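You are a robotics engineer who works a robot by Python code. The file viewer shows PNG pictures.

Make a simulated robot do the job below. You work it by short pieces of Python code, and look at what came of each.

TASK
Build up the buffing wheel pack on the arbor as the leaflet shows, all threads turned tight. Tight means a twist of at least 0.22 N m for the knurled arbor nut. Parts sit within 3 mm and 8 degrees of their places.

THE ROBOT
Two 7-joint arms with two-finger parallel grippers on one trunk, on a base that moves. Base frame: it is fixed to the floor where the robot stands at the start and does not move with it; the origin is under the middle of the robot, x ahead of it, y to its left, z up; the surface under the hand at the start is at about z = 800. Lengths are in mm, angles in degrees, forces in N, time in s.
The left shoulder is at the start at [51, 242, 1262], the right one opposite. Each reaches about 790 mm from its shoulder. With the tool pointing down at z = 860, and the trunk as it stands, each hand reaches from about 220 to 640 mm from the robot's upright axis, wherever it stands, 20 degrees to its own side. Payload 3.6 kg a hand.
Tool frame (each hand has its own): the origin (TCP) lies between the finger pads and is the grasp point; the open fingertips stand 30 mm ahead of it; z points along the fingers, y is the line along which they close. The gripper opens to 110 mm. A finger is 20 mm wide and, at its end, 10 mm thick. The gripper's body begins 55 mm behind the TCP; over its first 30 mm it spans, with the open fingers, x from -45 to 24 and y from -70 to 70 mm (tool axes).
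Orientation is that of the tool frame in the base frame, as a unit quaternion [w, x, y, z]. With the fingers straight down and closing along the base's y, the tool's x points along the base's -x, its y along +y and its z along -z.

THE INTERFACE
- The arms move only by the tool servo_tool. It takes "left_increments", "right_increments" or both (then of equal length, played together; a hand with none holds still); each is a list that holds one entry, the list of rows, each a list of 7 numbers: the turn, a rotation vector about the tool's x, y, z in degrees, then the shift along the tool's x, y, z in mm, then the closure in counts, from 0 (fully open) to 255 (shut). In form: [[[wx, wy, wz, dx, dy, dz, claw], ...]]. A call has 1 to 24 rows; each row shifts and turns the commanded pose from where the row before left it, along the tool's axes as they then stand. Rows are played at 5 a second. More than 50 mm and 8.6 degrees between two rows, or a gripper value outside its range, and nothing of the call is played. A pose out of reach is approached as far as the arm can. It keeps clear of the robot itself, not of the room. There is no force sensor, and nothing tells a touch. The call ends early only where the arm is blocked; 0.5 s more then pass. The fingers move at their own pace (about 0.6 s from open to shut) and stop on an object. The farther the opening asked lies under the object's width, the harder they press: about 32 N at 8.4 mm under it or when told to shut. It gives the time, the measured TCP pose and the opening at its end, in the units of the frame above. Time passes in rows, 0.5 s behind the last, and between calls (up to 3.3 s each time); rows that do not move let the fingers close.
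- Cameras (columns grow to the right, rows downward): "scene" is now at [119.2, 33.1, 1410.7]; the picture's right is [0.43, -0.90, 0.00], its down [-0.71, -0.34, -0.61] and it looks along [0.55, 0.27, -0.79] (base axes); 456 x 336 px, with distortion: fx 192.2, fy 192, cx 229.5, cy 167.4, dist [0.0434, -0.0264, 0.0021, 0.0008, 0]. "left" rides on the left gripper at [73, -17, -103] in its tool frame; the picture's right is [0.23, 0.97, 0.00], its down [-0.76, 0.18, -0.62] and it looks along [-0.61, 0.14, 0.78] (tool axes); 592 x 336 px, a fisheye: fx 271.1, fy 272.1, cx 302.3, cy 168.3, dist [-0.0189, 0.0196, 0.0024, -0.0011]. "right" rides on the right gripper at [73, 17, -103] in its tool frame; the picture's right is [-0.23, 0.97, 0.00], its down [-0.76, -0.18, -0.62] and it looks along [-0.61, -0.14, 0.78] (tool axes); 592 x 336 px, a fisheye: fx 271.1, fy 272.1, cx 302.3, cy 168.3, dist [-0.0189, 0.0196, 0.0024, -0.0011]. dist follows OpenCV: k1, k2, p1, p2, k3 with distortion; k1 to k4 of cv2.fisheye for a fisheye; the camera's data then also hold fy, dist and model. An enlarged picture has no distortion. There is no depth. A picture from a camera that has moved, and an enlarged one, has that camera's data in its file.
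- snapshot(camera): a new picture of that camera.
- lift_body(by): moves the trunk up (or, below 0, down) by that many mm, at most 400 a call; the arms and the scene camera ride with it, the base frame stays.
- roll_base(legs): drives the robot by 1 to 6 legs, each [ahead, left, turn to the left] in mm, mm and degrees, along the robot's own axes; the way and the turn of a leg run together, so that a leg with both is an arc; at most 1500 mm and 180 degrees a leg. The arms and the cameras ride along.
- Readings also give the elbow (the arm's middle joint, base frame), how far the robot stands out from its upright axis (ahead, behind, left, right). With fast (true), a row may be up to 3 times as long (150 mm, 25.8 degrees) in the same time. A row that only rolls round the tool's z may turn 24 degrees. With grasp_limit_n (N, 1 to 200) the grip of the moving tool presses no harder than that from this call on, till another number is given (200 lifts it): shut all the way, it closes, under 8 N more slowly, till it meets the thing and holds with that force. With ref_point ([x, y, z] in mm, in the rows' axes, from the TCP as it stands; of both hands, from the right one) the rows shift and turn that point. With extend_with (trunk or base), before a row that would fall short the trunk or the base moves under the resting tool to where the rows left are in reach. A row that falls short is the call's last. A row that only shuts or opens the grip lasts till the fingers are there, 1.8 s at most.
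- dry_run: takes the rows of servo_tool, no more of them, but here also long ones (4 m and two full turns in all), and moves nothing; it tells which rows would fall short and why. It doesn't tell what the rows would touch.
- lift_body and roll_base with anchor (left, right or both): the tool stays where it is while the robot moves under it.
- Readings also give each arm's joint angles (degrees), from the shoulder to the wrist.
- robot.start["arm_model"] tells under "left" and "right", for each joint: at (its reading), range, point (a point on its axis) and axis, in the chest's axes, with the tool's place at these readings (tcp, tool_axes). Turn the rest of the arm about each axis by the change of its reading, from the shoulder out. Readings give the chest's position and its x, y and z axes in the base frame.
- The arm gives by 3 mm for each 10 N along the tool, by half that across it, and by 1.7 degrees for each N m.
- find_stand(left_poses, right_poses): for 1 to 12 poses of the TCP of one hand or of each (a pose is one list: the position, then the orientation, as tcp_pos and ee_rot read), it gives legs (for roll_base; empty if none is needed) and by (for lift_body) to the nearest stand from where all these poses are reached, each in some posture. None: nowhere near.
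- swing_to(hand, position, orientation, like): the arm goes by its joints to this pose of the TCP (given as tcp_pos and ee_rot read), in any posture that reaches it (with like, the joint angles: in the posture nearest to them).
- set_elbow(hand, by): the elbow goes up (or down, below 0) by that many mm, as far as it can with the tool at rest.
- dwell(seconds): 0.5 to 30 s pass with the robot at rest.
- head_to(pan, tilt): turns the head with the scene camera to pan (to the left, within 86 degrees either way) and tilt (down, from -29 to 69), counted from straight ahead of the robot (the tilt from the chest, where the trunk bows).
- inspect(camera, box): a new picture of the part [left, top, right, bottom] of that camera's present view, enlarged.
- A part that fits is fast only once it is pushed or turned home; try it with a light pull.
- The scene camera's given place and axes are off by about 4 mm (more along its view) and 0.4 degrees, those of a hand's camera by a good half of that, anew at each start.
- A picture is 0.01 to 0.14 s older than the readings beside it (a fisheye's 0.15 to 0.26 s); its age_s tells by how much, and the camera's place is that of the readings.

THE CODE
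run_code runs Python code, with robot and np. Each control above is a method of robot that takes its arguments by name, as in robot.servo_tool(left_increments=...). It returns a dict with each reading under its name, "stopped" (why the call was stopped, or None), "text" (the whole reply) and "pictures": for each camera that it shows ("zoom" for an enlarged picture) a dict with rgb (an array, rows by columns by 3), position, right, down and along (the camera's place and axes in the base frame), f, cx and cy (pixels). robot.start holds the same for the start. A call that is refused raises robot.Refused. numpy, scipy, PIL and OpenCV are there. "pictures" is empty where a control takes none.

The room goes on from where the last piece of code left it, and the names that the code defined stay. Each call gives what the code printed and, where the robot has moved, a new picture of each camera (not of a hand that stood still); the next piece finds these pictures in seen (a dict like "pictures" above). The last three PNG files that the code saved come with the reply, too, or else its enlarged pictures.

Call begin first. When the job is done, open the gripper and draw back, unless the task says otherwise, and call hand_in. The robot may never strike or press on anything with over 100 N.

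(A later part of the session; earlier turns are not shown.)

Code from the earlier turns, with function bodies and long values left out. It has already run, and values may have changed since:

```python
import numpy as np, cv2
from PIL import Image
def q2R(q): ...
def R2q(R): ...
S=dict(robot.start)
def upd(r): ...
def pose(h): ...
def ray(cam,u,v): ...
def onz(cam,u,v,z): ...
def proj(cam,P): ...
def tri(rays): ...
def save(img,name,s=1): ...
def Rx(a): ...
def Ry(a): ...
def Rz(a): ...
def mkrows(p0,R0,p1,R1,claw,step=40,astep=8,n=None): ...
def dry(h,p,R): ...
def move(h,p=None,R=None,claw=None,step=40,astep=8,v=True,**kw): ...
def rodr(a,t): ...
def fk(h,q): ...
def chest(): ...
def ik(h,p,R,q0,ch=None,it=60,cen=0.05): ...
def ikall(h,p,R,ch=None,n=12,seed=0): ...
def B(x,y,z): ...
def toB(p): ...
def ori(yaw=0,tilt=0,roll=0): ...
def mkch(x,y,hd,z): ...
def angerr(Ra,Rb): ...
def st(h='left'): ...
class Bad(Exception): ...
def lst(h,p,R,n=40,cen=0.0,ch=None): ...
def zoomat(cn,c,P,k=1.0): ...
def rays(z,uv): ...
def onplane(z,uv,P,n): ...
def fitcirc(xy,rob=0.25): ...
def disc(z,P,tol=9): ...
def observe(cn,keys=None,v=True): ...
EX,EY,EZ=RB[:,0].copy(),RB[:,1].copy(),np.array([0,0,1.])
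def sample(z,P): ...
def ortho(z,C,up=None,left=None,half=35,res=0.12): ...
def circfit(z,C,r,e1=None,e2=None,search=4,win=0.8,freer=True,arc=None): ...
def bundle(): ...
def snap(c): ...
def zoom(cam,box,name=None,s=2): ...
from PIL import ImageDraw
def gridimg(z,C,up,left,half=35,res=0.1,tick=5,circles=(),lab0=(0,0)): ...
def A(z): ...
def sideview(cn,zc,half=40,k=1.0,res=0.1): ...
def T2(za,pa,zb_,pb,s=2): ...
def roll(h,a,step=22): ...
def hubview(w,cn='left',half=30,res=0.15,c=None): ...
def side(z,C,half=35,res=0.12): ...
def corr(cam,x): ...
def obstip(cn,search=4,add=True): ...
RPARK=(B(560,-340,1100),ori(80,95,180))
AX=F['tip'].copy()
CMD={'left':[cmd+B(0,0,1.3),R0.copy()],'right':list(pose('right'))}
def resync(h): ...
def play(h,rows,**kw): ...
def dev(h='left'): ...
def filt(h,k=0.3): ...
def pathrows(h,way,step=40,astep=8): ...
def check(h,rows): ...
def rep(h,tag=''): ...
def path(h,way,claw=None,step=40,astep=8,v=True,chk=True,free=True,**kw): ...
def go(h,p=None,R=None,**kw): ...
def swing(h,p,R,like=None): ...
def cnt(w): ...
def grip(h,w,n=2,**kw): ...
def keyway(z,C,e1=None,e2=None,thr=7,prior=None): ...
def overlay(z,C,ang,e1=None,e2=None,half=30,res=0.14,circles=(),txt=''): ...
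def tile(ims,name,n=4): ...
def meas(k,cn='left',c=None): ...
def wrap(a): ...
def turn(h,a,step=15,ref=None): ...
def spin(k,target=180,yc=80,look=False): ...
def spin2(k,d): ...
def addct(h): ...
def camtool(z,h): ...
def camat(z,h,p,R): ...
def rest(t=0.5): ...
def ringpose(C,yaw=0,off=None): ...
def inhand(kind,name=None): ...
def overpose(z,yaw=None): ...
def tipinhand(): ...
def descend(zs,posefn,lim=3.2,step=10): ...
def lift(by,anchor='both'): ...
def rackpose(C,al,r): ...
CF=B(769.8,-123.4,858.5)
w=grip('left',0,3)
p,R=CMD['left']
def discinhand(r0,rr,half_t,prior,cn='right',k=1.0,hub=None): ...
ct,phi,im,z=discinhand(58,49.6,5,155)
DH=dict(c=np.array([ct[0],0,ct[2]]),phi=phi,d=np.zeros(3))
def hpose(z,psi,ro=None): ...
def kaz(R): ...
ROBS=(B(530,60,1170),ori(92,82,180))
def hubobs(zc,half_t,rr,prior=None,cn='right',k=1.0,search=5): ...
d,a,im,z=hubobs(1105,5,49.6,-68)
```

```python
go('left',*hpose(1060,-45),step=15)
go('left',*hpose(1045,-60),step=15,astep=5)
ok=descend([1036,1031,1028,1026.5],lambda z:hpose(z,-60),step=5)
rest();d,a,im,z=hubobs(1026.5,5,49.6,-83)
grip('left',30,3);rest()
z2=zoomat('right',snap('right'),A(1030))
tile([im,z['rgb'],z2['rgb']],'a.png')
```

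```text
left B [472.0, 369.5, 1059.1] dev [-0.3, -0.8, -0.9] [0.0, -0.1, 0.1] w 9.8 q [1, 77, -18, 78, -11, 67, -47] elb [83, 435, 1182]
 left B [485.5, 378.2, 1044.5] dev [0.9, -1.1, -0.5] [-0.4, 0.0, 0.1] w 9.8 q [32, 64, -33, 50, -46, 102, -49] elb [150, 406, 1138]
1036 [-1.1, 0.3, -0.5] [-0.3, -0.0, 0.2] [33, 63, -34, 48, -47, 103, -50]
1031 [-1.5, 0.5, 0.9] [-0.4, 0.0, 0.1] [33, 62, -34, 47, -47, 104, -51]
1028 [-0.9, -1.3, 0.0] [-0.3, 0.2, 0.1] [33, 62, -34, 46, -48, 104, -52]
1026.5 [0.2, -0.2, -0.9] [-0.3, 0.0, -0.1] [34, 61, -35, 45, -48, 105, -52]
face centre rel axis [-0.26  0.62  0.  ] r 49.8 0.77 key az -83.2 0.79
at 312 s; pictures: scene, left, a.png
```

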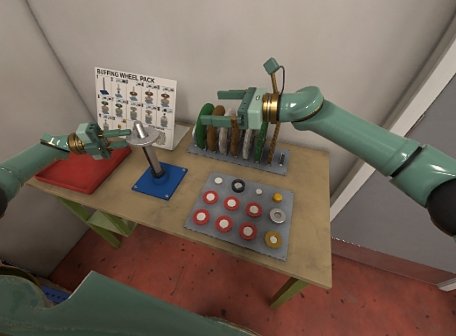

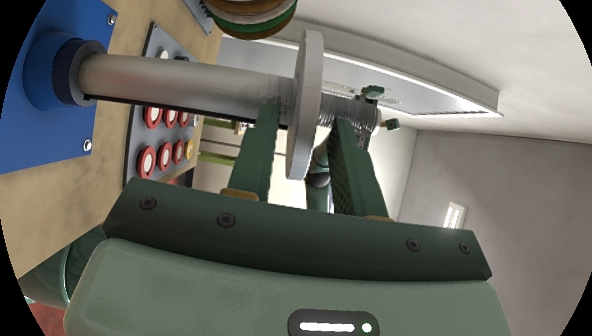

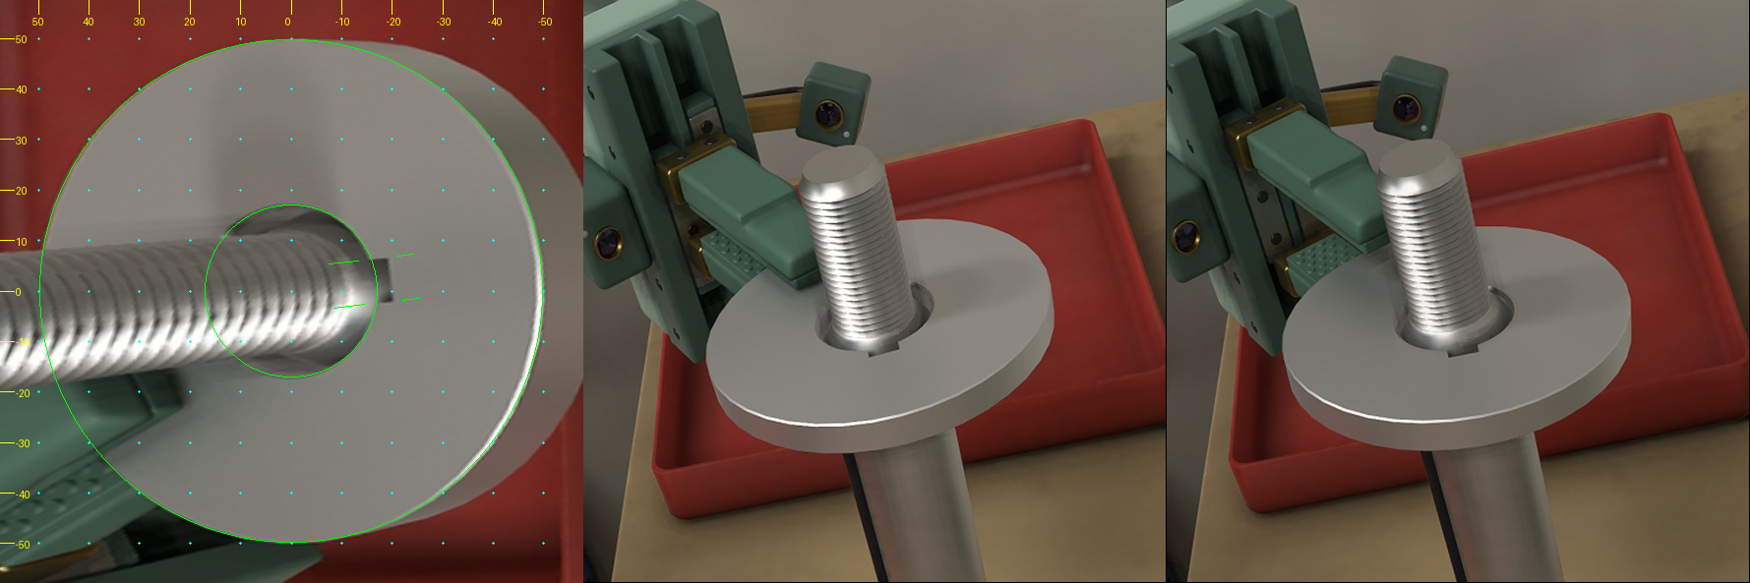

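```python
def opose(z,psi,r,ro):
    R=ori(psi,90,ro);return A(z)-r*R[:,2],R
def arc(z,p0,p1,r,ro,st_=7.5):
    n=max(1,int(np.ceil(abs(p1-p0)/st_)));return [opose(z,p0+(p1-p0)*i/n,r,ro) for i in range(1,n+1)]
go('left',*opose(1026,-60,105,90),step=25)
path('left',arc(1026,-60,-40,105,90))
roll('left',-180);rep('left')
path('left',arc(1026,-40,0,105,270))
for pe in (15,25,35):
    try: check('left',pathrows('left',arc(1026,0,pe,105,270)+[opose(1026,pe,55,270)]));print(pe,'ok')
    except Bad: pass
```

```text
left B [459.3, 420.6, 1025.3] dev [-0.6, 1.8, -0.7] [-0.3, 0.1, -0.2] w 29.6 q [39, 61, -39, 32, -56, 121, -63] elb [173, 396, 1135]
 left B [430.5, 395.0, 1026.6] dev [-1.5, -0.4, 0.6] [0.2, 0.3, 0.3] w 29.6 q [-17, 81, -14, 78, 4, 71, -63] elb [67, 443, 1201]
 left B [430.9, 395.4, 1027.1] dev [-0.7, 0.1, 0.9] [-0.0, 0.1, -0.0] w 29.6 q [2, 85, -38, 78, 11, 74, 111] elb [82, 440, 1217]
 left B [406.6, 327.0, 1026.6] dev [-0.8, -0.8, 0.6] [-0.2, -0.0, 0.3] w 29.6 q [-4, 92, -49, 122, 88, 74, 35] elb [76, 444, 1252]
15 ok
25 ok
35 ok
at 318 s; pictures: scene, left
```

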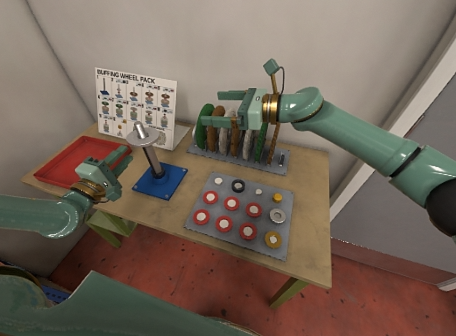

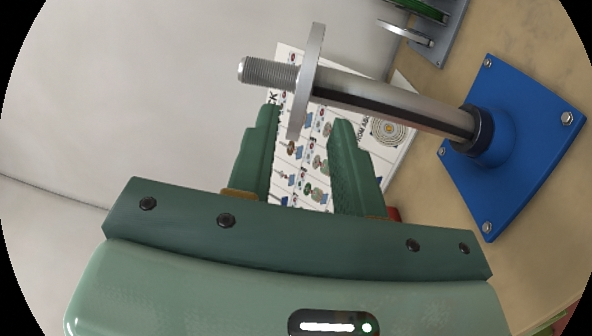

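```python
DH.update(c=np.array([0,0,56.]),ro=270,d=np.zeros(3))
path('left',arc(1027,0,25,105,270)+[opose(1027,25,56,270)],step=20)
print(grip('left',0,3),dev())
path('left',arc(1027,25,-40,56,270,5),free=False)
print(grip('left',30,3))
path('left',arc(1027,-40,15,56,270))
print(grip('left',0,3),dev());rest()
d,a,im,z=hubobs(1027,5,49.6,-148)
tile([im,z['rgb']],'a.png')
```

```text
left B [460.5, 304.3, 1028.3] dev [-1.2, 0.1, 1.3] [0.1, 0.1, -0.0] w 29.6 q [9, 67, -42, 122, 108, 88, -10] elb [90, 412, 1124]
9.7 (array([ 0.22, -0.29, -0.79]), array([-0.08,  0.03,  0.09]))
 left B [468.3, 362.4, 1026.4] dev [-1.3, -1.5, -0.6] [0.2, 0.4, -0.1] w 9.7 q [16, 81, -46, 79, 9, 64, 118] elb [91, 438, 1198]
29.6
 left B [458.6, 314.3, 1026.7] dev [0.2, 0.9, -0.3] [-0.2, -0.1, 0.1] w 29.6 q [3, 75, -40, 121, 108, 75, 7] elb [78, 429, 1164]
9.8 (array([ 0.45,  0.97, -0.21]), array([-0.11,  0.32, -0.13]))
face centre rel axis [-0.23 -1.6   0.  ] r 49.37 0.36 key az -149.4 0.47
at 328 s; pictures: scene, left, a.png
```

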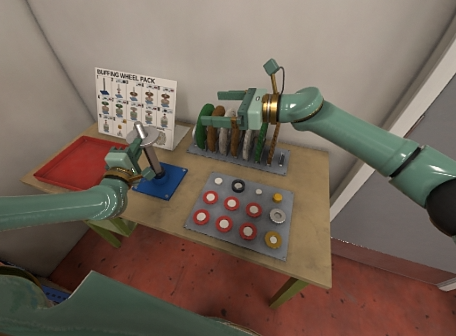

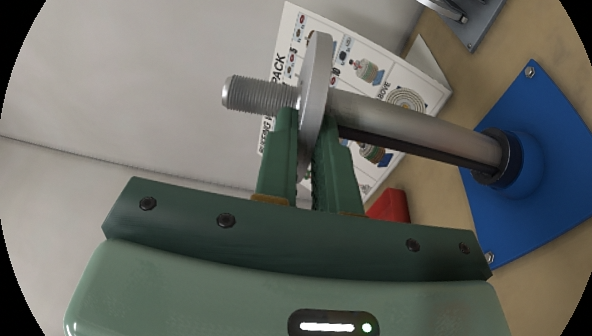

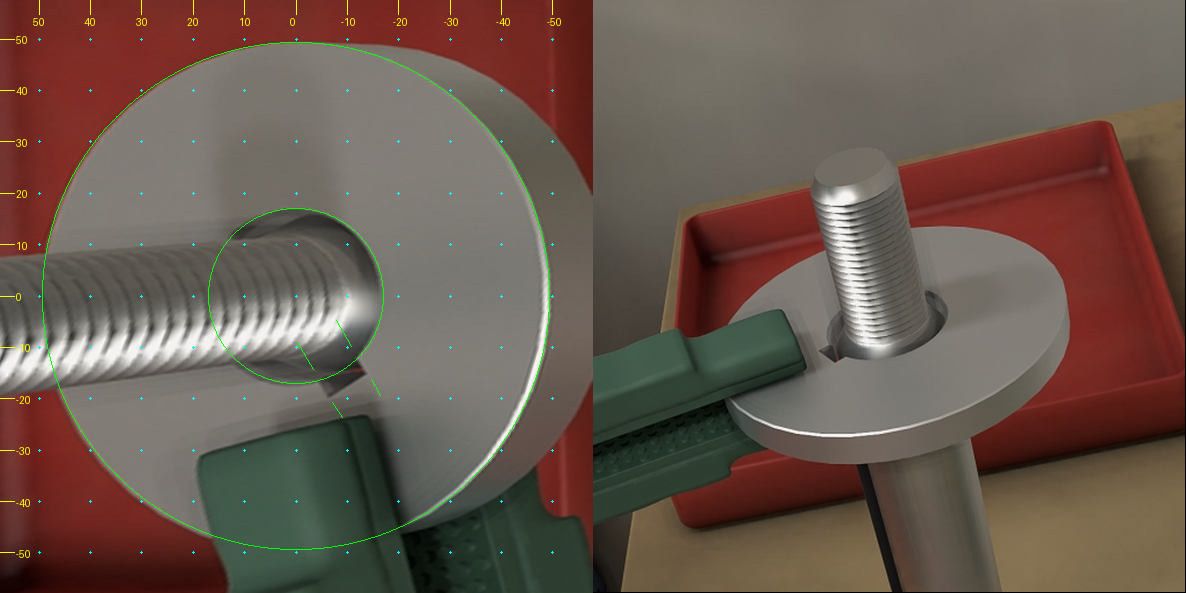

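```python
psi=15-31.2
path('left',arc(1027,15,psi,56,270,5),free=False)
ROBS2=(B(480,130,1200),ori(80,62,180))
go('right',*ROBS2);rest()
d,a,im,z=hubobs(1027,5,49.6,180)
tile([im,z['rgb']],'a.png')
```

```text
left B [458.4, 344.5, 1025.8] dev [-0.3, 1.0, -1.2] [-0.1, 0.1, -0.1] w 9.8 q [1, 88, -42, 104, 68, 52, 71] elb [79, 446, 1235]
 right B [479.9, 129.6, 1200.2] dev [-0.1, -0.4, 0.2] [0.0, 0.0, 0.1] w 110.1 q [115, -5, -111, 78, -47, 14, -27] elb [354, -299, 1358]
face centre rel axis [-0.98  1.16  0.  ] r 49.88 0.71 key az 181.3 0.55
at 332 s; pictures: scene, right, left, a.png
```

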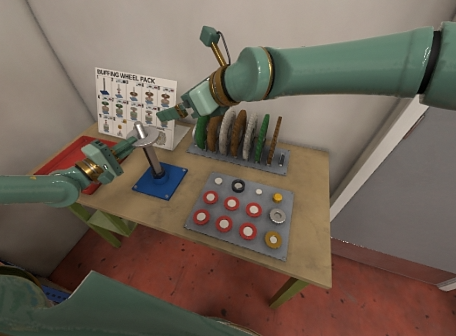

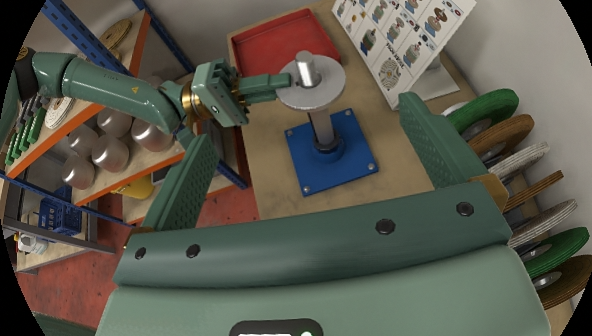

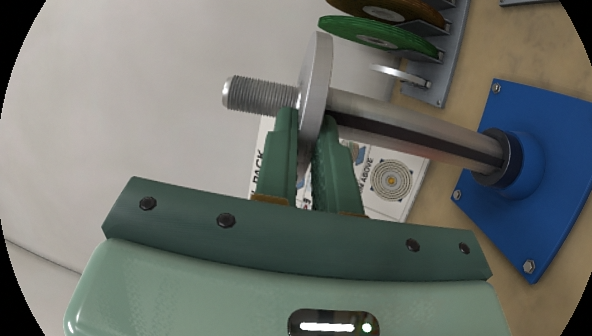

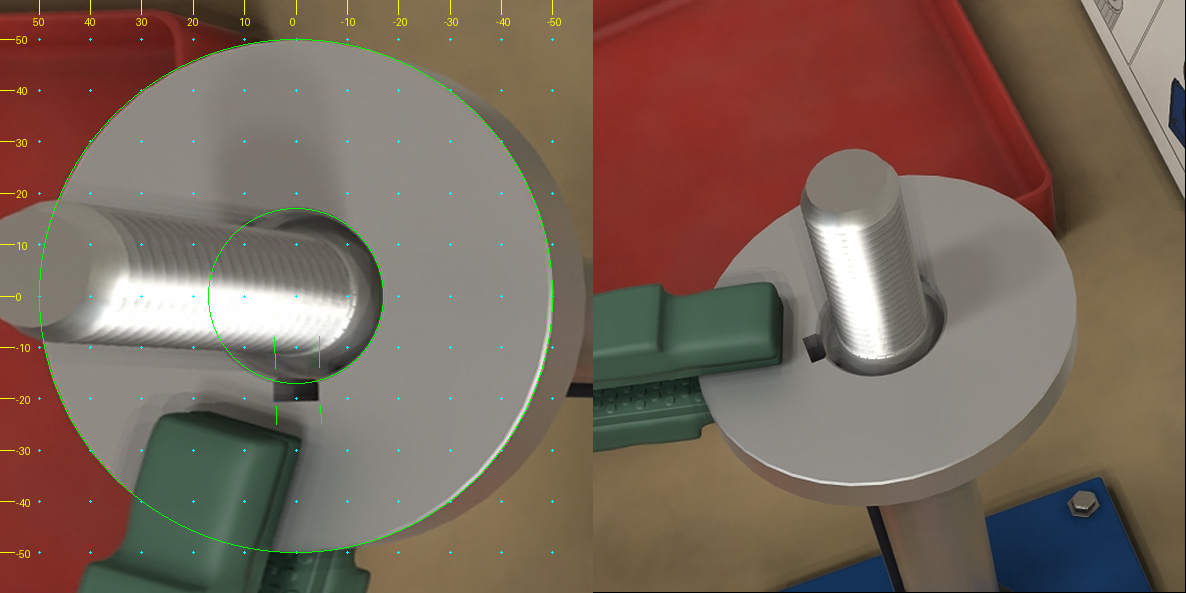

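```python
fp=lambda z:opose(z,psi,56,270)
check('left',pathrows('left',[fp(878)]))
ok=descend([1024,1021,1018,1012],fp,lim=2.4,step=3)
if ok: ok=descend([1000,980,960,940,920,900,888,880],fp,lim=2.6,step=10)
rest();z=zoomat('right',snap('right'),A(880));save(z['rgb'],'a.png')
```

```text
1024 [-0.8, -0.4, -0.1] [-0.1, 0.0, 0.0] [1, 88, -43, 104, 67, 52, 71]
1021 [0.3, -1.0, -0.7] [-0.1, 0.2, 0.1] [1, 87, -42, 103, 67, 52, 71]
1018 [0.8, 0.9, -0.7] [-0.1, 0.2, 0.1] [1, 87, -42, 103, 66, 51, 71]
1012 [0.4, 0.4, -0.6] [0.0, -0.0, 0.4] [1, 86, -43, 102, 66, 51, 71]
1000 [-0.1, 0.6, -0.9] [0.0, -0.0, 0.1] [1, 83, -43, 100, 64, 51, 72]
980 [-0.6, -0.0, 1.4] [-0.1, -0.0, 0.2] [2, 80, -43, 97, 60, 51, 73]
960 [-0.7, 0.2, -0.8] [-0.2, -0.0, 0.4] [3, 76, -44, 93, 57, 51, 74]
940 [-1.0, -0.1, 1.7] [-0.1, 0.0, 0.3] [4, 73, -45, 89, 53, 52, 76]
920 [-0.0, 0.8, 1.6] [-0.2, -0.0, 0.1] [5, 69, -46, 85, 49, 53, 78]
900 [-0.0, 0.9, -0.6] [-0.2, -0.0, 0.1] [6, 66, -48, 80, 45, 54, 80]
888 [-1.2, 1.1, 0.5] [-0.2, -0.1, 0.2] [7, 64, -49, 77, 43, 55, 81]
880 [0.6, 0.2, -0.9] [-0.2, 0.1, 0.2] [8, 62, -49, 75, 41, 56, 82]
at 341 s; pictures: scene, left, a.png
```

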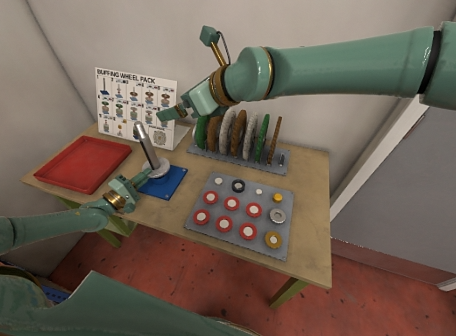

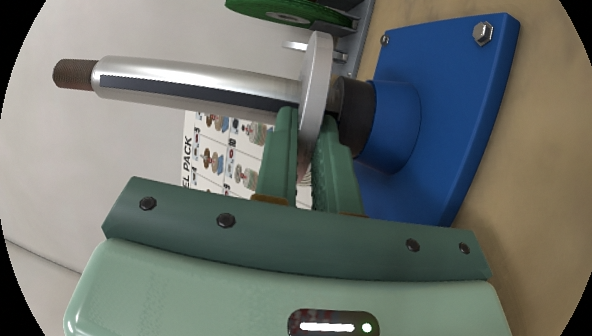

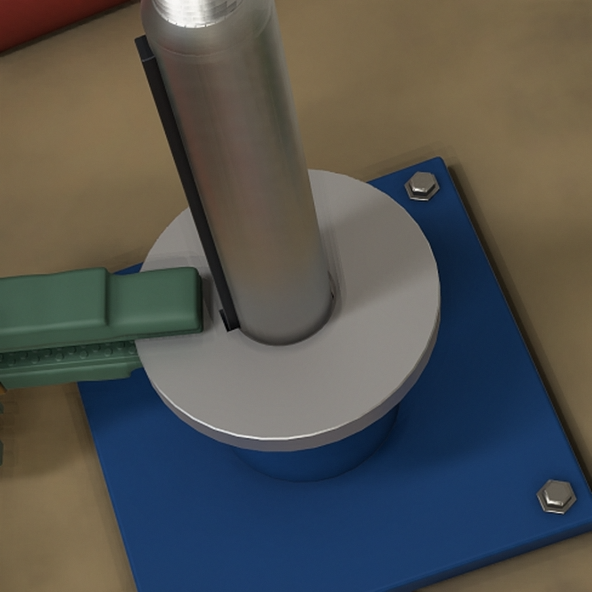

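```python
grip('left',17,3)
go('left',*opose(880,psi,62,270),free=False,v=False)
for w in (26,35,44): grip('left',w,1)
go('left',*opose(880,psi,100,270),step=12)
go('left',*opose(980,psi,100,270));rest()
d,a,im,z=hubobs(865,5,49.6,180)
a2,_=sideview('scene',860,60,1.0,0.2)
tile([im,z['rgb'],a2],'a.png')
```

```text
left B [414.9, 355.1, 879.9] dev [-1.5, -0.7, -0.1] [0.3, 0.1, 0.0] w 43.8 q [0, 66, -48, 78, 42, 62, 78] elb [68, 410, 1119]
 left B [416.5, 355.0, 979.4] dev [0.1, -0.8, -0.6] [0.4, 0.1, 0.0] w 43.8 q [-8, 86, -43, 100, 60, 62, 68] elb [71, 440, 1219]
face centre rel axis [-1.04  1.8   0.  ] r 49.94 0.74 key az 181.0 0.63
at 348 s; pictures: scene, left, a.png
```

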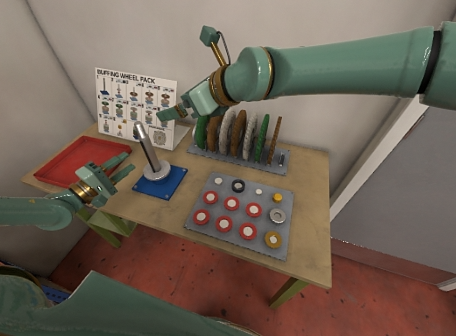

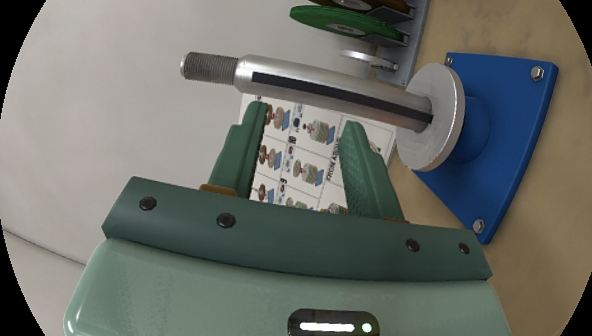

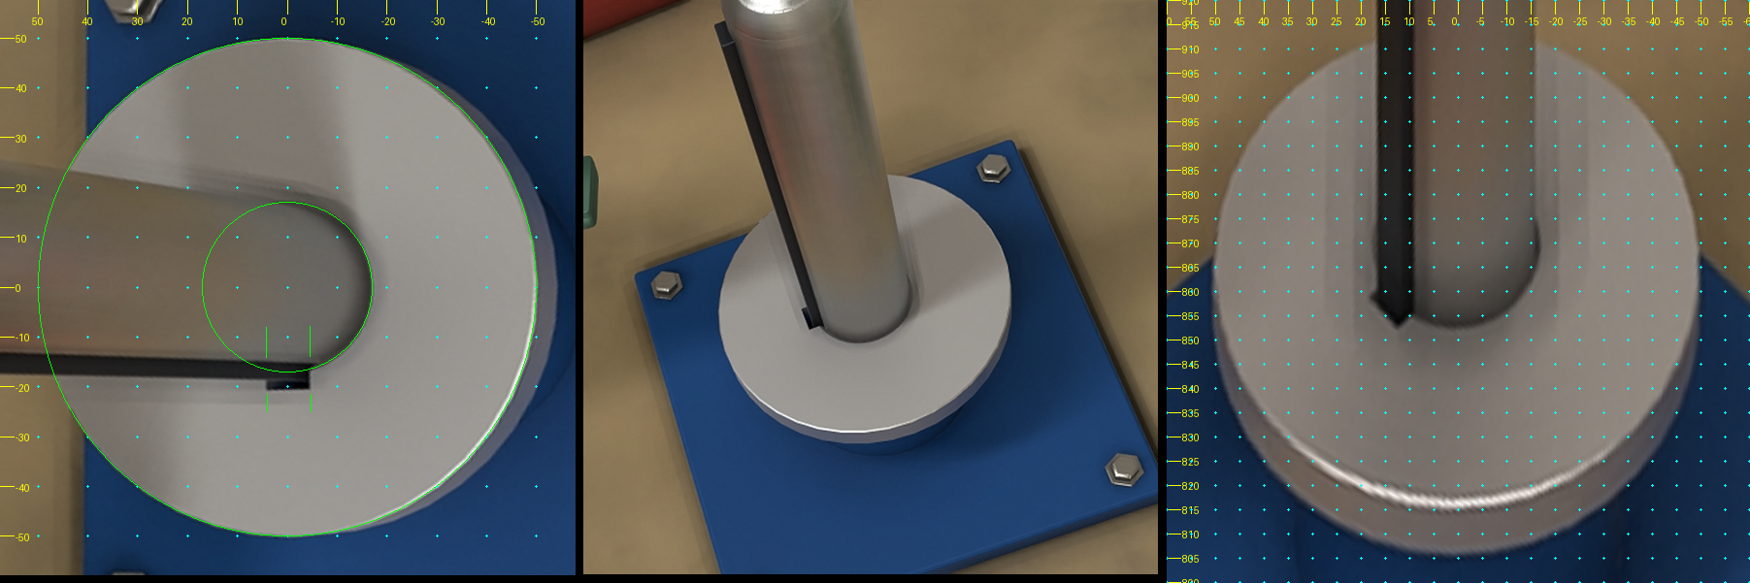

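```python
PACK=[870]
def clear(h='left'):
    cp,cR=chest();P=fk(h,S[h+'_joint angles'])[2];P=cp+P@cR.T;e=np.array(S[h+'_elbow']);out=[]
    for a,b,r in[(P[1],e,55),(e,P[5],48)]:
        X=a+np.linspace(0,1,20)[:,None]*(b-a);rad=np.hypot(X[:,0]-AX[0],X[:,1]-AX[1])
        for R_,top in[(20,1082),(100,PACK[0])]:
            out.append((np.hypot(np.maximum(rad-R_,0),np.maximum(X[:,2]-top,0))-r).min())
    return round(min(out))
def rep(h,tag=''):
    d,a=dev(h);print(tag,h,'B',toB(pose(h)[0]).round(1).tolist(),'dev',d.round(1).tolist(),a.round(1).tolist(),'w',S[h+'_width'],'q',np.round(S[h+'_joint angles']).astype(int).tolist(),'elb',toB(S[h+'_elbow']).round().astype(int).tolist(),'clr',clear(h))
RP2=(B(600,-340,1020),ori(60,85,180))
path('right',[ROBS,RPARK,RP2])
go('left',*opose(1120,-30,105,270))
roll('left',180);rep('left')
go('left',*opose(1170,-45,60,90))
go('left',B(520,250,1170),ori(-20,70,90))
try: check('left',pathrows('left',[(B(560,80,1150),ori(0,55,90))]));print('ok')
except Bad: pass
```

```text
right B [598.7, -340.4, 1019.9] dev [-1.3, -0.4, -0.1] [0.2, 0.0, -0.1] w 110.1 q [48, 47, -54, 72, -36, 49, -114] elb [231, -565, 1107] clr 703
 left B [421.5, 380.9, 1120.5] dev [-0.0, 0.5, 0.5] [0.1, -0.0, -0.2] w 43.8 q [-4, 112, -47, 103, 47, 76, 90] elb [95, 428, 1358] clr 230
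 left B [421.7, 380.0, 1119.2] dev [0.3, -0.6, -0.9] [0.1, -0.0, -0.1] w 43.8 q [33, 105, -70, 103, 38, 60, -76] elb [44, 442, 1312] clr 229
 left B [467.1, 372.5, 1171.3] dev [-2.9, 2.1, 1.3] [-0.1, -0.0, -0.0] w 43.8 q [30, 96, -49, 88, 6, 65, -46] elb [71, 446, 1283] clr 201
 left B [520.6, 249.0, 1168.7] dev [0.6, -1.0, -1.3] [-0.2, -0.1, 0.1] w 43.8 q [-11, 99, 5, 122, 33, -17, -19] elb [103, 440, 1301] clr 160
ok
at 358 s; pictures: scene, right, left
```

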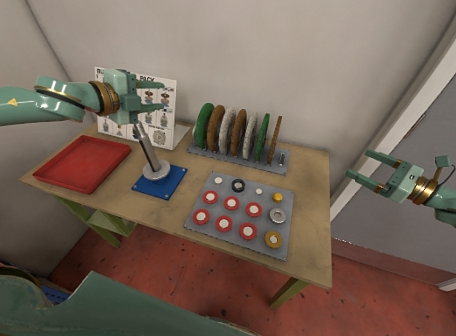

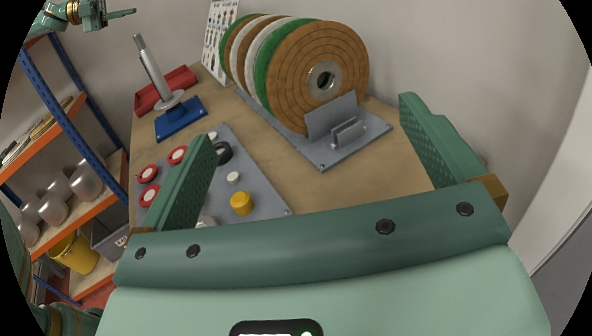

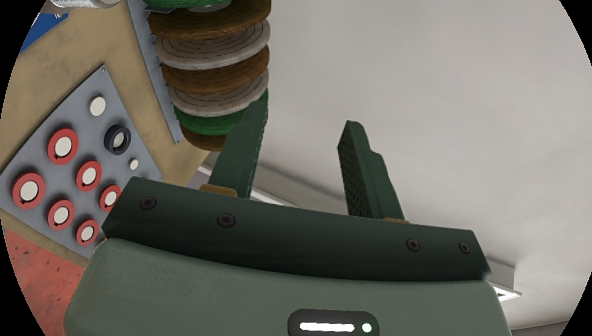

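```python
def simswing(h,q1):
    q0=np.array(S[h+'_joint angles']);cp,cR=chest();out=[]
    for t in np.linspace(0,1,7):
        p,R,P,_=fk(h,q0+t*(np.array(q1)-q0));out.append(toB(cp+cR@p).round().astype(int).tolist())
    print(out)
HOME=(B(570,100,1200),ori(0,50,180))
QH=ik('left',*HOME,[92,48,-87,115,70,-95,-76],cen=0)[0];print(QH)
go('left',B(520,250,1210),ori(-20,70,90))
simswing('left',QH)
swing('left',*HOME,like=QH)
go('left',B(590,76,1090),ori(0,55,180),claw=cnt(32));rest()
```

```text
[ 98.48  49.11 -82.34 115.24  78.35 -93.34 -83.72]
 left B [520.5, 250.9, 1209.8] dev [0.5, 0.9, -0.2] [-0.2, -0.1, 0.1] w 43.8 q [0, 107, -2, 122, 39, -14, -18] elb [100, 435, 1344] clr 191
[[520, 251, 1210], [523, 302, 1196], [532, 306, 1170], [548, 269, 1151], [564, 209, 1150], [571, 147, 1167], [570, 100, 1200]]
Traceback (most recent call last):
  File "code64", line 11, in <module>
    swing('left',*HOME,like=QH)
    ~~~~~^^^^^^^^^^^^^^^^^^^^^^
  File "code41", line 49, in swing
    r=upd(robot.swing_to(hand=h,position=[float(x) for x in p],orientation=R2q(R),**kw))
          ~~~~~~~~~~~~~~^^^^^^^^^^^^^^^^^^^^^^^^^^^^^^^^^^^^^^^^^^^^^^^^^^^^^^^^^^^^^^^
Refused: it found no way there; nothing moved
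at 359 s; pictures: scene, left
```

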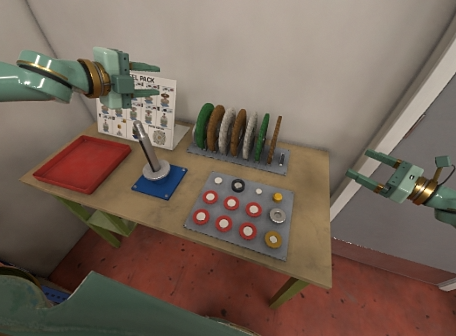

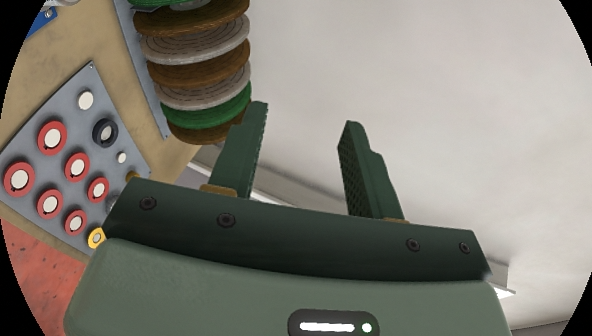

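```python
upd(robot.set_elbow(hand='left',by=-130));rep('left')
QH=ik('left',*HOME,[80,46,-62,115,70,-105,-80],cen=0)[0];print(QH);simswing('left',QH)
try: swing('left',*HOME,like=QH)
except robot.Refused as e: print(e)
```

```text
left B [521.0, 250.1, 1210.0] dev [0.8, -0.2, 0.1] [-0.1, -0.1, -0.1] w 43.8 q [-14, 93, 21, 122, 68, -27, -49] elb [95, 443, 1273] clr 190
[  82.46   45.59  -61.89  115.49   78.39 -106.08  -86.43]
[[521, 251, 1210], [519, 285, 1182], [525, 283, 1154], [538, 250, 1137], [552, 199, 1139], [564, 145, 1161], [570, 100, 1200]]
swing left B [569.7, 99.3, 1201.3] dev [-0.3, -0.7, 1.3] [-0.0, 0.2, -0.1] w 43.8 q [82, 45, -61, 115, 78, -106, -87] elb [295, 337, 1221] clr 186
at 363 s; pictures: scene, left
```

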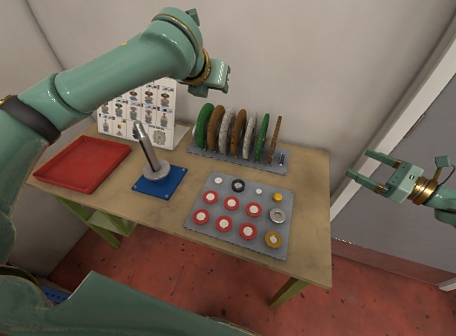

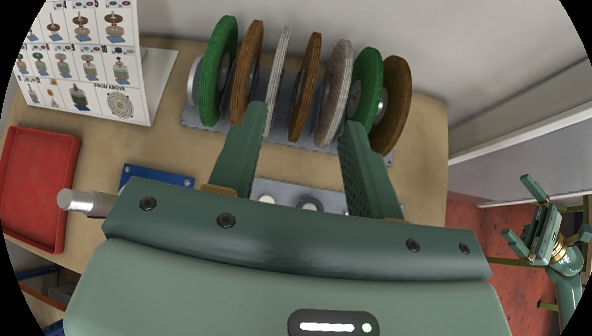

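```python
WY={f'W{i}':-74.2+50.0*(7-i) for i in range(1,8)};WY['FL']=275.8
TH=dict(W1=66,W2=-22,W3=35,W4=125,W5=158,W6=-142,W7=-83,FL=-95)
def WC(w): return B(770+0.0058*(WY[w]+74),WY[w],858.5 if w[0]=='F' else 908.3)
def rackpose(C,al,r):
    R=ori(-0.33,al,180);return np.array(C)-r*R[:,2],R
def rimview(w,al,rad=100):
    c=snap('left');R=ori(-0.33,al,180);P=WC(w)-rad*R[:,2];z=zoomat('left',c,P,1.0)
    return gridimg(z,P,R[:,0],EY,half=30,res=0.15,tick=5)
go('left',B(600,76,1080),ori(0,60,180),claw=cnt(32))
go('left',*rackpose(WC('W4'),80,150));rest()
tile([rimview('W4',72)],'a.png')
```

```text
left B [598.7, 76.0, 1081.5] dev [-1.3, 0.0, 1.5] [-0.0, -0.1, 0.3] w 31.5 q [65, 42, -68, 111, 40, -86, -86] elb [282, 321, 1144] clr 146
 left B [624.7, 79.3, 934.3] dev [1.6, 2.7, -0.0] [0.1, 0.0, 0.2] w 31.5 q [48, 34, -76, 86, -21, -60, -62] elb [254, 283, 1066] clr 132
at 367 s; pictures: scene, left, a.png
```

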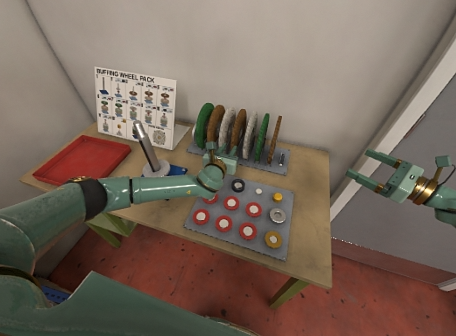

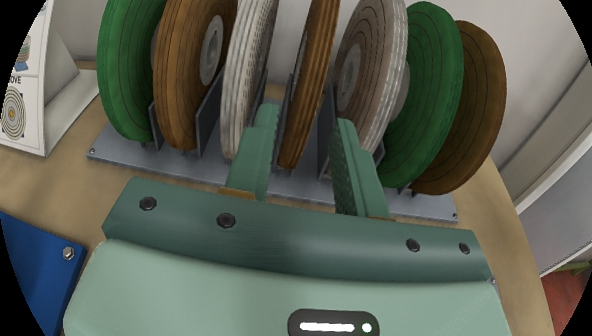

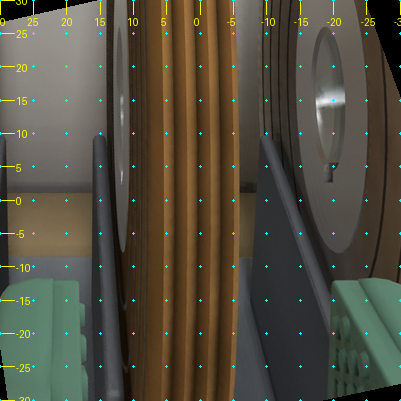

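```python
RG=80
def rarc(w,a0,a1,r,dz=0,st_=6):
    n=max(1,int(np.ceil(abs(a1-a0)/st_)));return [rackpose(WC(w)+[0,0,dz],a0+(a1-a0)*i/n,r) for i in range(1,n+1)]
def stroke(w,a0,a1):
    """hand is at a0, r=RG, open"""
    check('left',pathrows('left',rarc(w,a0,a1,RG,2)))
    wd=grip('left',0,2)
    if not 11<wd<16: raise Bad(f'width {wd}')
    path('left',[rackpose(WC(w)+[0,0,2],a0,RG)]+rarc(w,a0,a1,RG,2)+[rackpose(WC(w),a1,RG)],free=False,chk=False)
    grip('left',32,2);TH[w]=wrap(TH[w]+a1-a0)
go('left',*rackpose(WC('W4'),80,RG),step=20)
stroke('W4',80,50)
go('left',*rackpose(WC('W4'),50,150));rest()
print(TH)
```

```text
left B [693.6, 75.6, 922.2] dev [1.5, -0.6, 0.0] [-0.0, -0.1, 0.1] w 31.5 q [54, 24, -77, 63, -28, -47, -58] elb [292, 233, 1070] clr 118
 left B [710.8, 77.6, 959.6] dev [1.2, 1.5, -0.1] [0.1, 0.5, -0.2] w 14.0 q [74, 25, -86, 65, 44, -52, -102] elb [334, 241, 1153] clr 113
 left B [656.9, 76.4, 1004.0] dev [0.9, -0.1, -0.7] [0.2, -0.1, -0.3] w 32.0 q [75, 35, -84, 88, 46, -67, -93] elb [318, 288, 1166] clr 117
{'W1': 66, 'W2': -22, 'W3': 35, 'W4': 95, 'W5': 158, 'W6': -142, 'W7': -83, 'FL': -95}
at 372 s; pictures: scene, left
```

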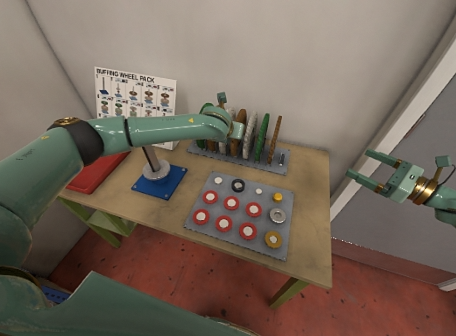

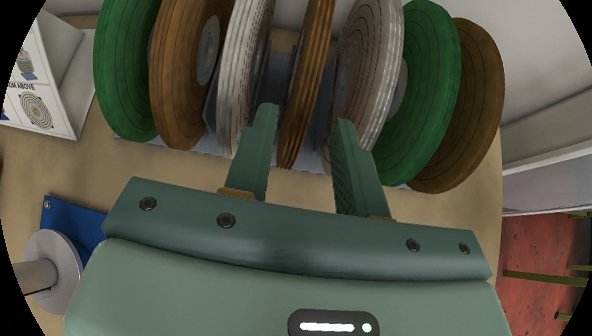

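```python
def hubview(w,cn='left',half=30,res=0.15,c=None):
    c=c or snap(cn);fl=w[0]=='F'
    s=np.sign(toB(c['position'])[1]-WY[w]);C=WC(w)+s*(5 if fl else 7)*EY
    z=zoomat(cn,c,C)
    if z is None:return np.zeros((401,401,3),np.uint8)
    d=toB(c['position']-C);g=np.degrees(np.arcsin(abs(d[1])/np.linalg.norm(d)))
    im=gridimg(z,C,EZ,-EX,half,res,tick=10).astype(float);m=np.median(im[100:300,100:300]);im=np.clip((im-m)*2+120,0,255).astype(np.uint8)
    im=Image.fromarray(im);ImageDraw.Draw(im).text((150,40),f"{w} g={g:.0f}",fill=(255,255,255))
    return np.array(im)
ims=[]
go('left',B(615,30,935),ori(0,85,180));rest();ims+=[hubview('W3'),hubview('W6')]
go('left',B(625,80,935),ori(0,85,180));rest();ims+=[hubview('W2'),hubview('W5')]
go('left',B(625,130,960),ori(0,80,180));rest();ims+=[hubview('W4'),hubview('W1')]
tile(ims,'a.png',3)
```

```text
left B [614.6, 29.9, 934.5] dev [-0.4, -0.1, -0.5] [0.1, 0.2, -0.3] w 32.0 q [51, 28, -84, 84, -23, -71, -52] elb [270, 252, 1062] clr 153
 left B [624.0, 80.6, 934.3] dev [-1.0, 0.6, -0.7] [0.2, 0.3, -0.6] w 32.0 q [53, 34, -86, 84, -26, -65, -49] elb [267, 282, 1076] clr 124
 left B [623.6, 127.8, 958.2] dev [-1.4, -2.2, -1.8] [-0.4, -0.4, -0.0] w 32.0 q [57, 43, -86, 91, -17, -61, -54] elb [256, 324, 1107] clr 118
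at 377 s; pictures: scene, left, a.png
```

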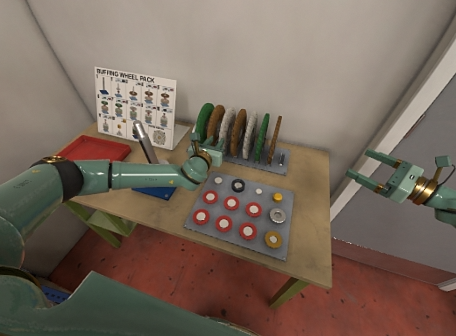

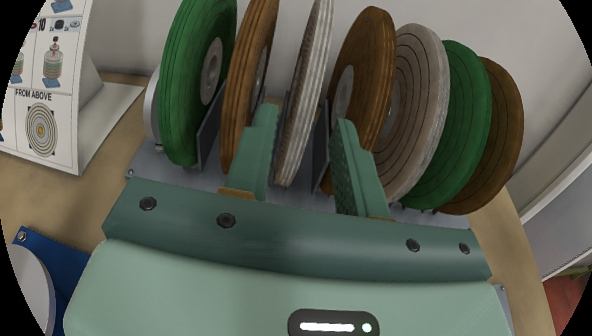

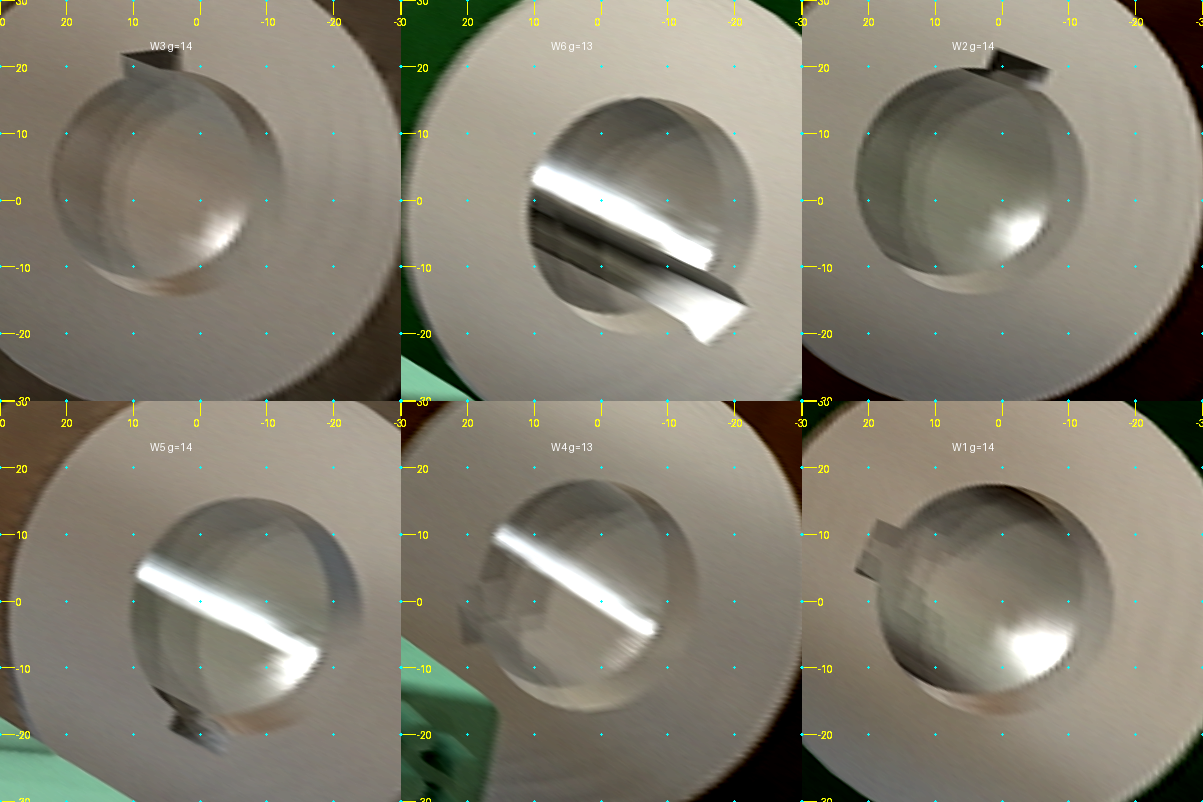

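```python
TH.update(W3=8,W6=-143,W2=-22.5,W5=157.5,W4=99,W1=67.5)
def prerot(w,delta,lo,hi):
    n=int(np.ceil(abs(delta)/(hi-lo)-1e-6));s=abs(delta)/n;mid=(lo+hi)/2
    a0,a1=(mid-s/2,mid+s/2) if delta>0 else (mid+s/2,mid-s/2)
    go('left',*rackpose(WC(w),a0,150),claw=cnt(32))
    if clear()<30: raise Bad('clear')
    rest();im=rimview(w,a0-5)
    check('left',pathrows('left',[rackpose(WC(w),a0,RG)]+rarc(w,a0,a1,RG,2)))
    go('left',*rackpose(WC(w),a0,RG),step=20)
    for i in range(n):
        if clear()<15: raise Bad('clear')
        if i: path('left',rarc(w,a1,a0,RG,0,8),v=False)
        stroke(w,a0,a1)
    go('left',*rackpose(WC(w),a1,150));return im
ims=[prerot('W3',74,42,80)]
ims+=[prerot('W2',102,42,76)]
print(TH);tile(ims,'a.png')
```

```text
left B [670.2, 127.0, 1019.4] dev [0.4, 0.6, 0.5] [-0.3, 0.0, 0.0] w 32.0 q [85, 39, -93, 82, 64, -61, -104] elb [318, 307, 1216] clr 109
 left B [716.2, 125.6, 966.9] dev [-1.0, -0.5, -0.4] [-0.1, -0.0, 0.2] w 32.0 q [81, 28, -93, 60, 64, -49, -116] elb [339, 253, 1184] clr 94
 left B [690.6, 125.7, 923.3] dev [-1.9, -0.6, 0.4] [0.1, -0.1, 0.0] w 13.6 q [55, 30, -78, 65, -30, -43, -55] elb [283, 267, 1079] clr 86
 left B [692.4, 126.7, 922.5] dev [-0.1, 0.4, -0.4] [0.0, -0.0, 0.1] w 13.6 q [54, 30, -78, 65, -30, -43, -56] elb [282, 262, 1080] clr 86
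 left B [623.4, 126.3, 934.5] dev [-0.3, -0.3, -1.1] [0.0, 0.1, -0.0] w 31.7 q [49, 41, -77, 88, -22, -56, -59] elb [242, 312, 1079] clr 104
 left B [671.1, 177.8, 1020.5] dev [-0.0, 1.5, 0.7] [-0.1, -0.1, -0.2] w 31.7 q [82, 44, -87, 81, 66, -60, -114] elb [300, 329, 1206] clr 83
 left B [718.0, 178.1, 967.9] dev [0.1, 2.0, 0.1] [-0.2, 0.0, -0.1] w 31.7 q [78, 33, -87, 59, 67, -48, -127] elb [326, 277, 1178] clr 60
 left B [693.0, 175.6, 928.3] dev [-0.9, -0.7, 0.6] [0.0, -0.3, 0.1] w 13.5 q [48, 34, -62, 67, -27, -32, -74] elb [256, 287, 1069] clr 67
 left B [695.1, 175.8, 926.7] dev [1.2, -0.5, -1.0] [0.0, 0.2, 0.2] w 13.7 q [51, 35, -67, 67, -26, -33, -70] elb [263, 287, 1075] clr 68
 left B [694.2, 176.7, 926.2] dev [0.3, 0.5, -1.5] [0.0, 0.5, 0.2] w 14.0 q [52, 35, -70, 67, -25, -34, -69] elb [262, 291, 1083] clr 69
 left B [625.3, 176.9, 946.2] dev [-0.6, 0.3, 1.6] [0.3, 0.1, 0.3] w 31.8 q [45, 46, -68, 90, -18, -46, -70] elb [219, 341, 1083] clr 91
{'W1': 67.5, 'W2': 79.5, 'W3': 82.0, 'W4': 99, 'W5': 157.5, 'W6': -143, 'W7': -83, 'FL': -95}
at 410 s; pictures: scene, left, a.png
```

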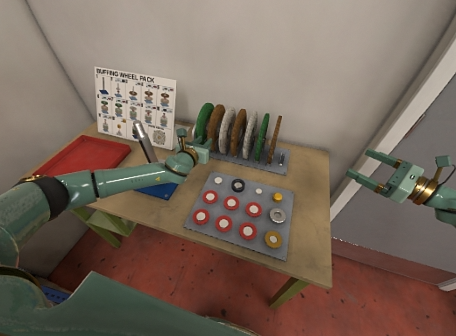

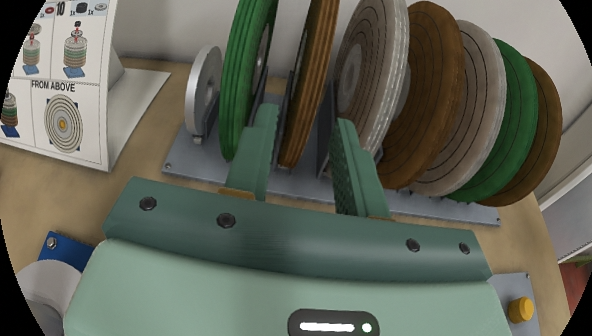

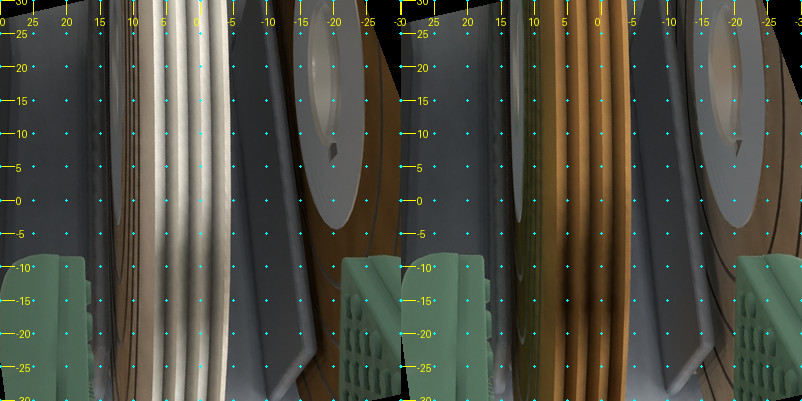

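```python
ims=[prerot('W5',-64,46,82)]
ims+=[prerot('W6',-120,45,85)]
print(TH);tile(ims,'a.png')
```

```text
left B [624.5, 27.8, 932.7] dev [1.6, 1.1, -1.6] [0.0, -0.4, 0.2] w 31.8 q [44, 25, -69, 83, -24, -61, -69] elb [252, 241, 1036] clr 156
 left B [691.9, 26.1, 923.0] dev [0.1, -0.2, 0.8] [-0.2, 0.1, -0.0] w 31.8 q [51, 16, -70, 60, -29, -48, -64] elb [291, 195, 1056] clr 150
 left B [710.7, 27.4, 961.8] dev [-0.4, 1.2, -0.0] [-0.0, -0.3, -0.1] w 13.6 q [67, 17, -70, 62, 40, -61, -108] elb [332, 197, 1123] clr 146
 left B [710.8, 26.2, 961.4] dev [-0.4, 0.1, -0.4] [0.3, -0.1, 0.1] w 14.1 q [67, 16, -70, 61, 40, -62, -108] elb [335, 196, 1124] clr 147
 left B [655.7, 24.4, 1009.1] dev [-3.4, -2.0, 0.4] [-0.1, -0.1, 0.1] w 31.8 q [65, 25, -67, 85, 45, -79, -98] elb [317, 239, 1119] clr 140
 left B [620.7, -24.9, 920.5] dev [-0.1, -1.6, -0.9] [-0.1, 0.2, -0.1] w 31.8 q [46, 17, -76, 74, -30, -66, -57] elb [268, 195, 1036] clr 176
 left B [690.7, -22.4, 915.1] dev [0.1, 1.4, -0.2] [0.0, -0.0, -0.3] w 31.8 q [54, 7, -78, 49, -37, -54, -49] elb [297, 144, 1060] clr 180
 left B [714.1, -24.5, 966.0] dev [0.4, -0.6, 1.1] [0.1, 0.1, 0.0] w 13.9 q [70, 8, -72, 52, 44, -64, -109] elb [349, 151, 1133] clr 172
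 left B [714.1, -24.2, 967.2] dev [0.3, -0.3, 2.3] [0.2, -0.1, -0.0] w 13.7 q [69, 7, -69, 52, 43, -64, -110] elb [345, 143, 1129] clr 179
 left B [714.9, -24.1, 967.0] dev [1.2, -0.2, 2.1] [0.1, -0.4, 0.1] w 13.7 q [69, 7, -68, 52, 42, -64, -110] elb [342, 146, 1131] clr 179
 left B [666.4, -24.4, 1013.7] dev [2.2, -0.8, -0.7] [-0.2, 0.0, -0.1] w 31.8 q [67, 15, -65, 76, 47, -83, -100] elb [339, 188, 1126] clr 153
{'W1': 67.5, 'W2': 79.5, 'W3': 82.0, 'W4': 99, 'W5': 93.5, 'W6': 97.0, 'W7': -83, 'FL': -95}
at 440 s; pictures: scene, left, a.png
```

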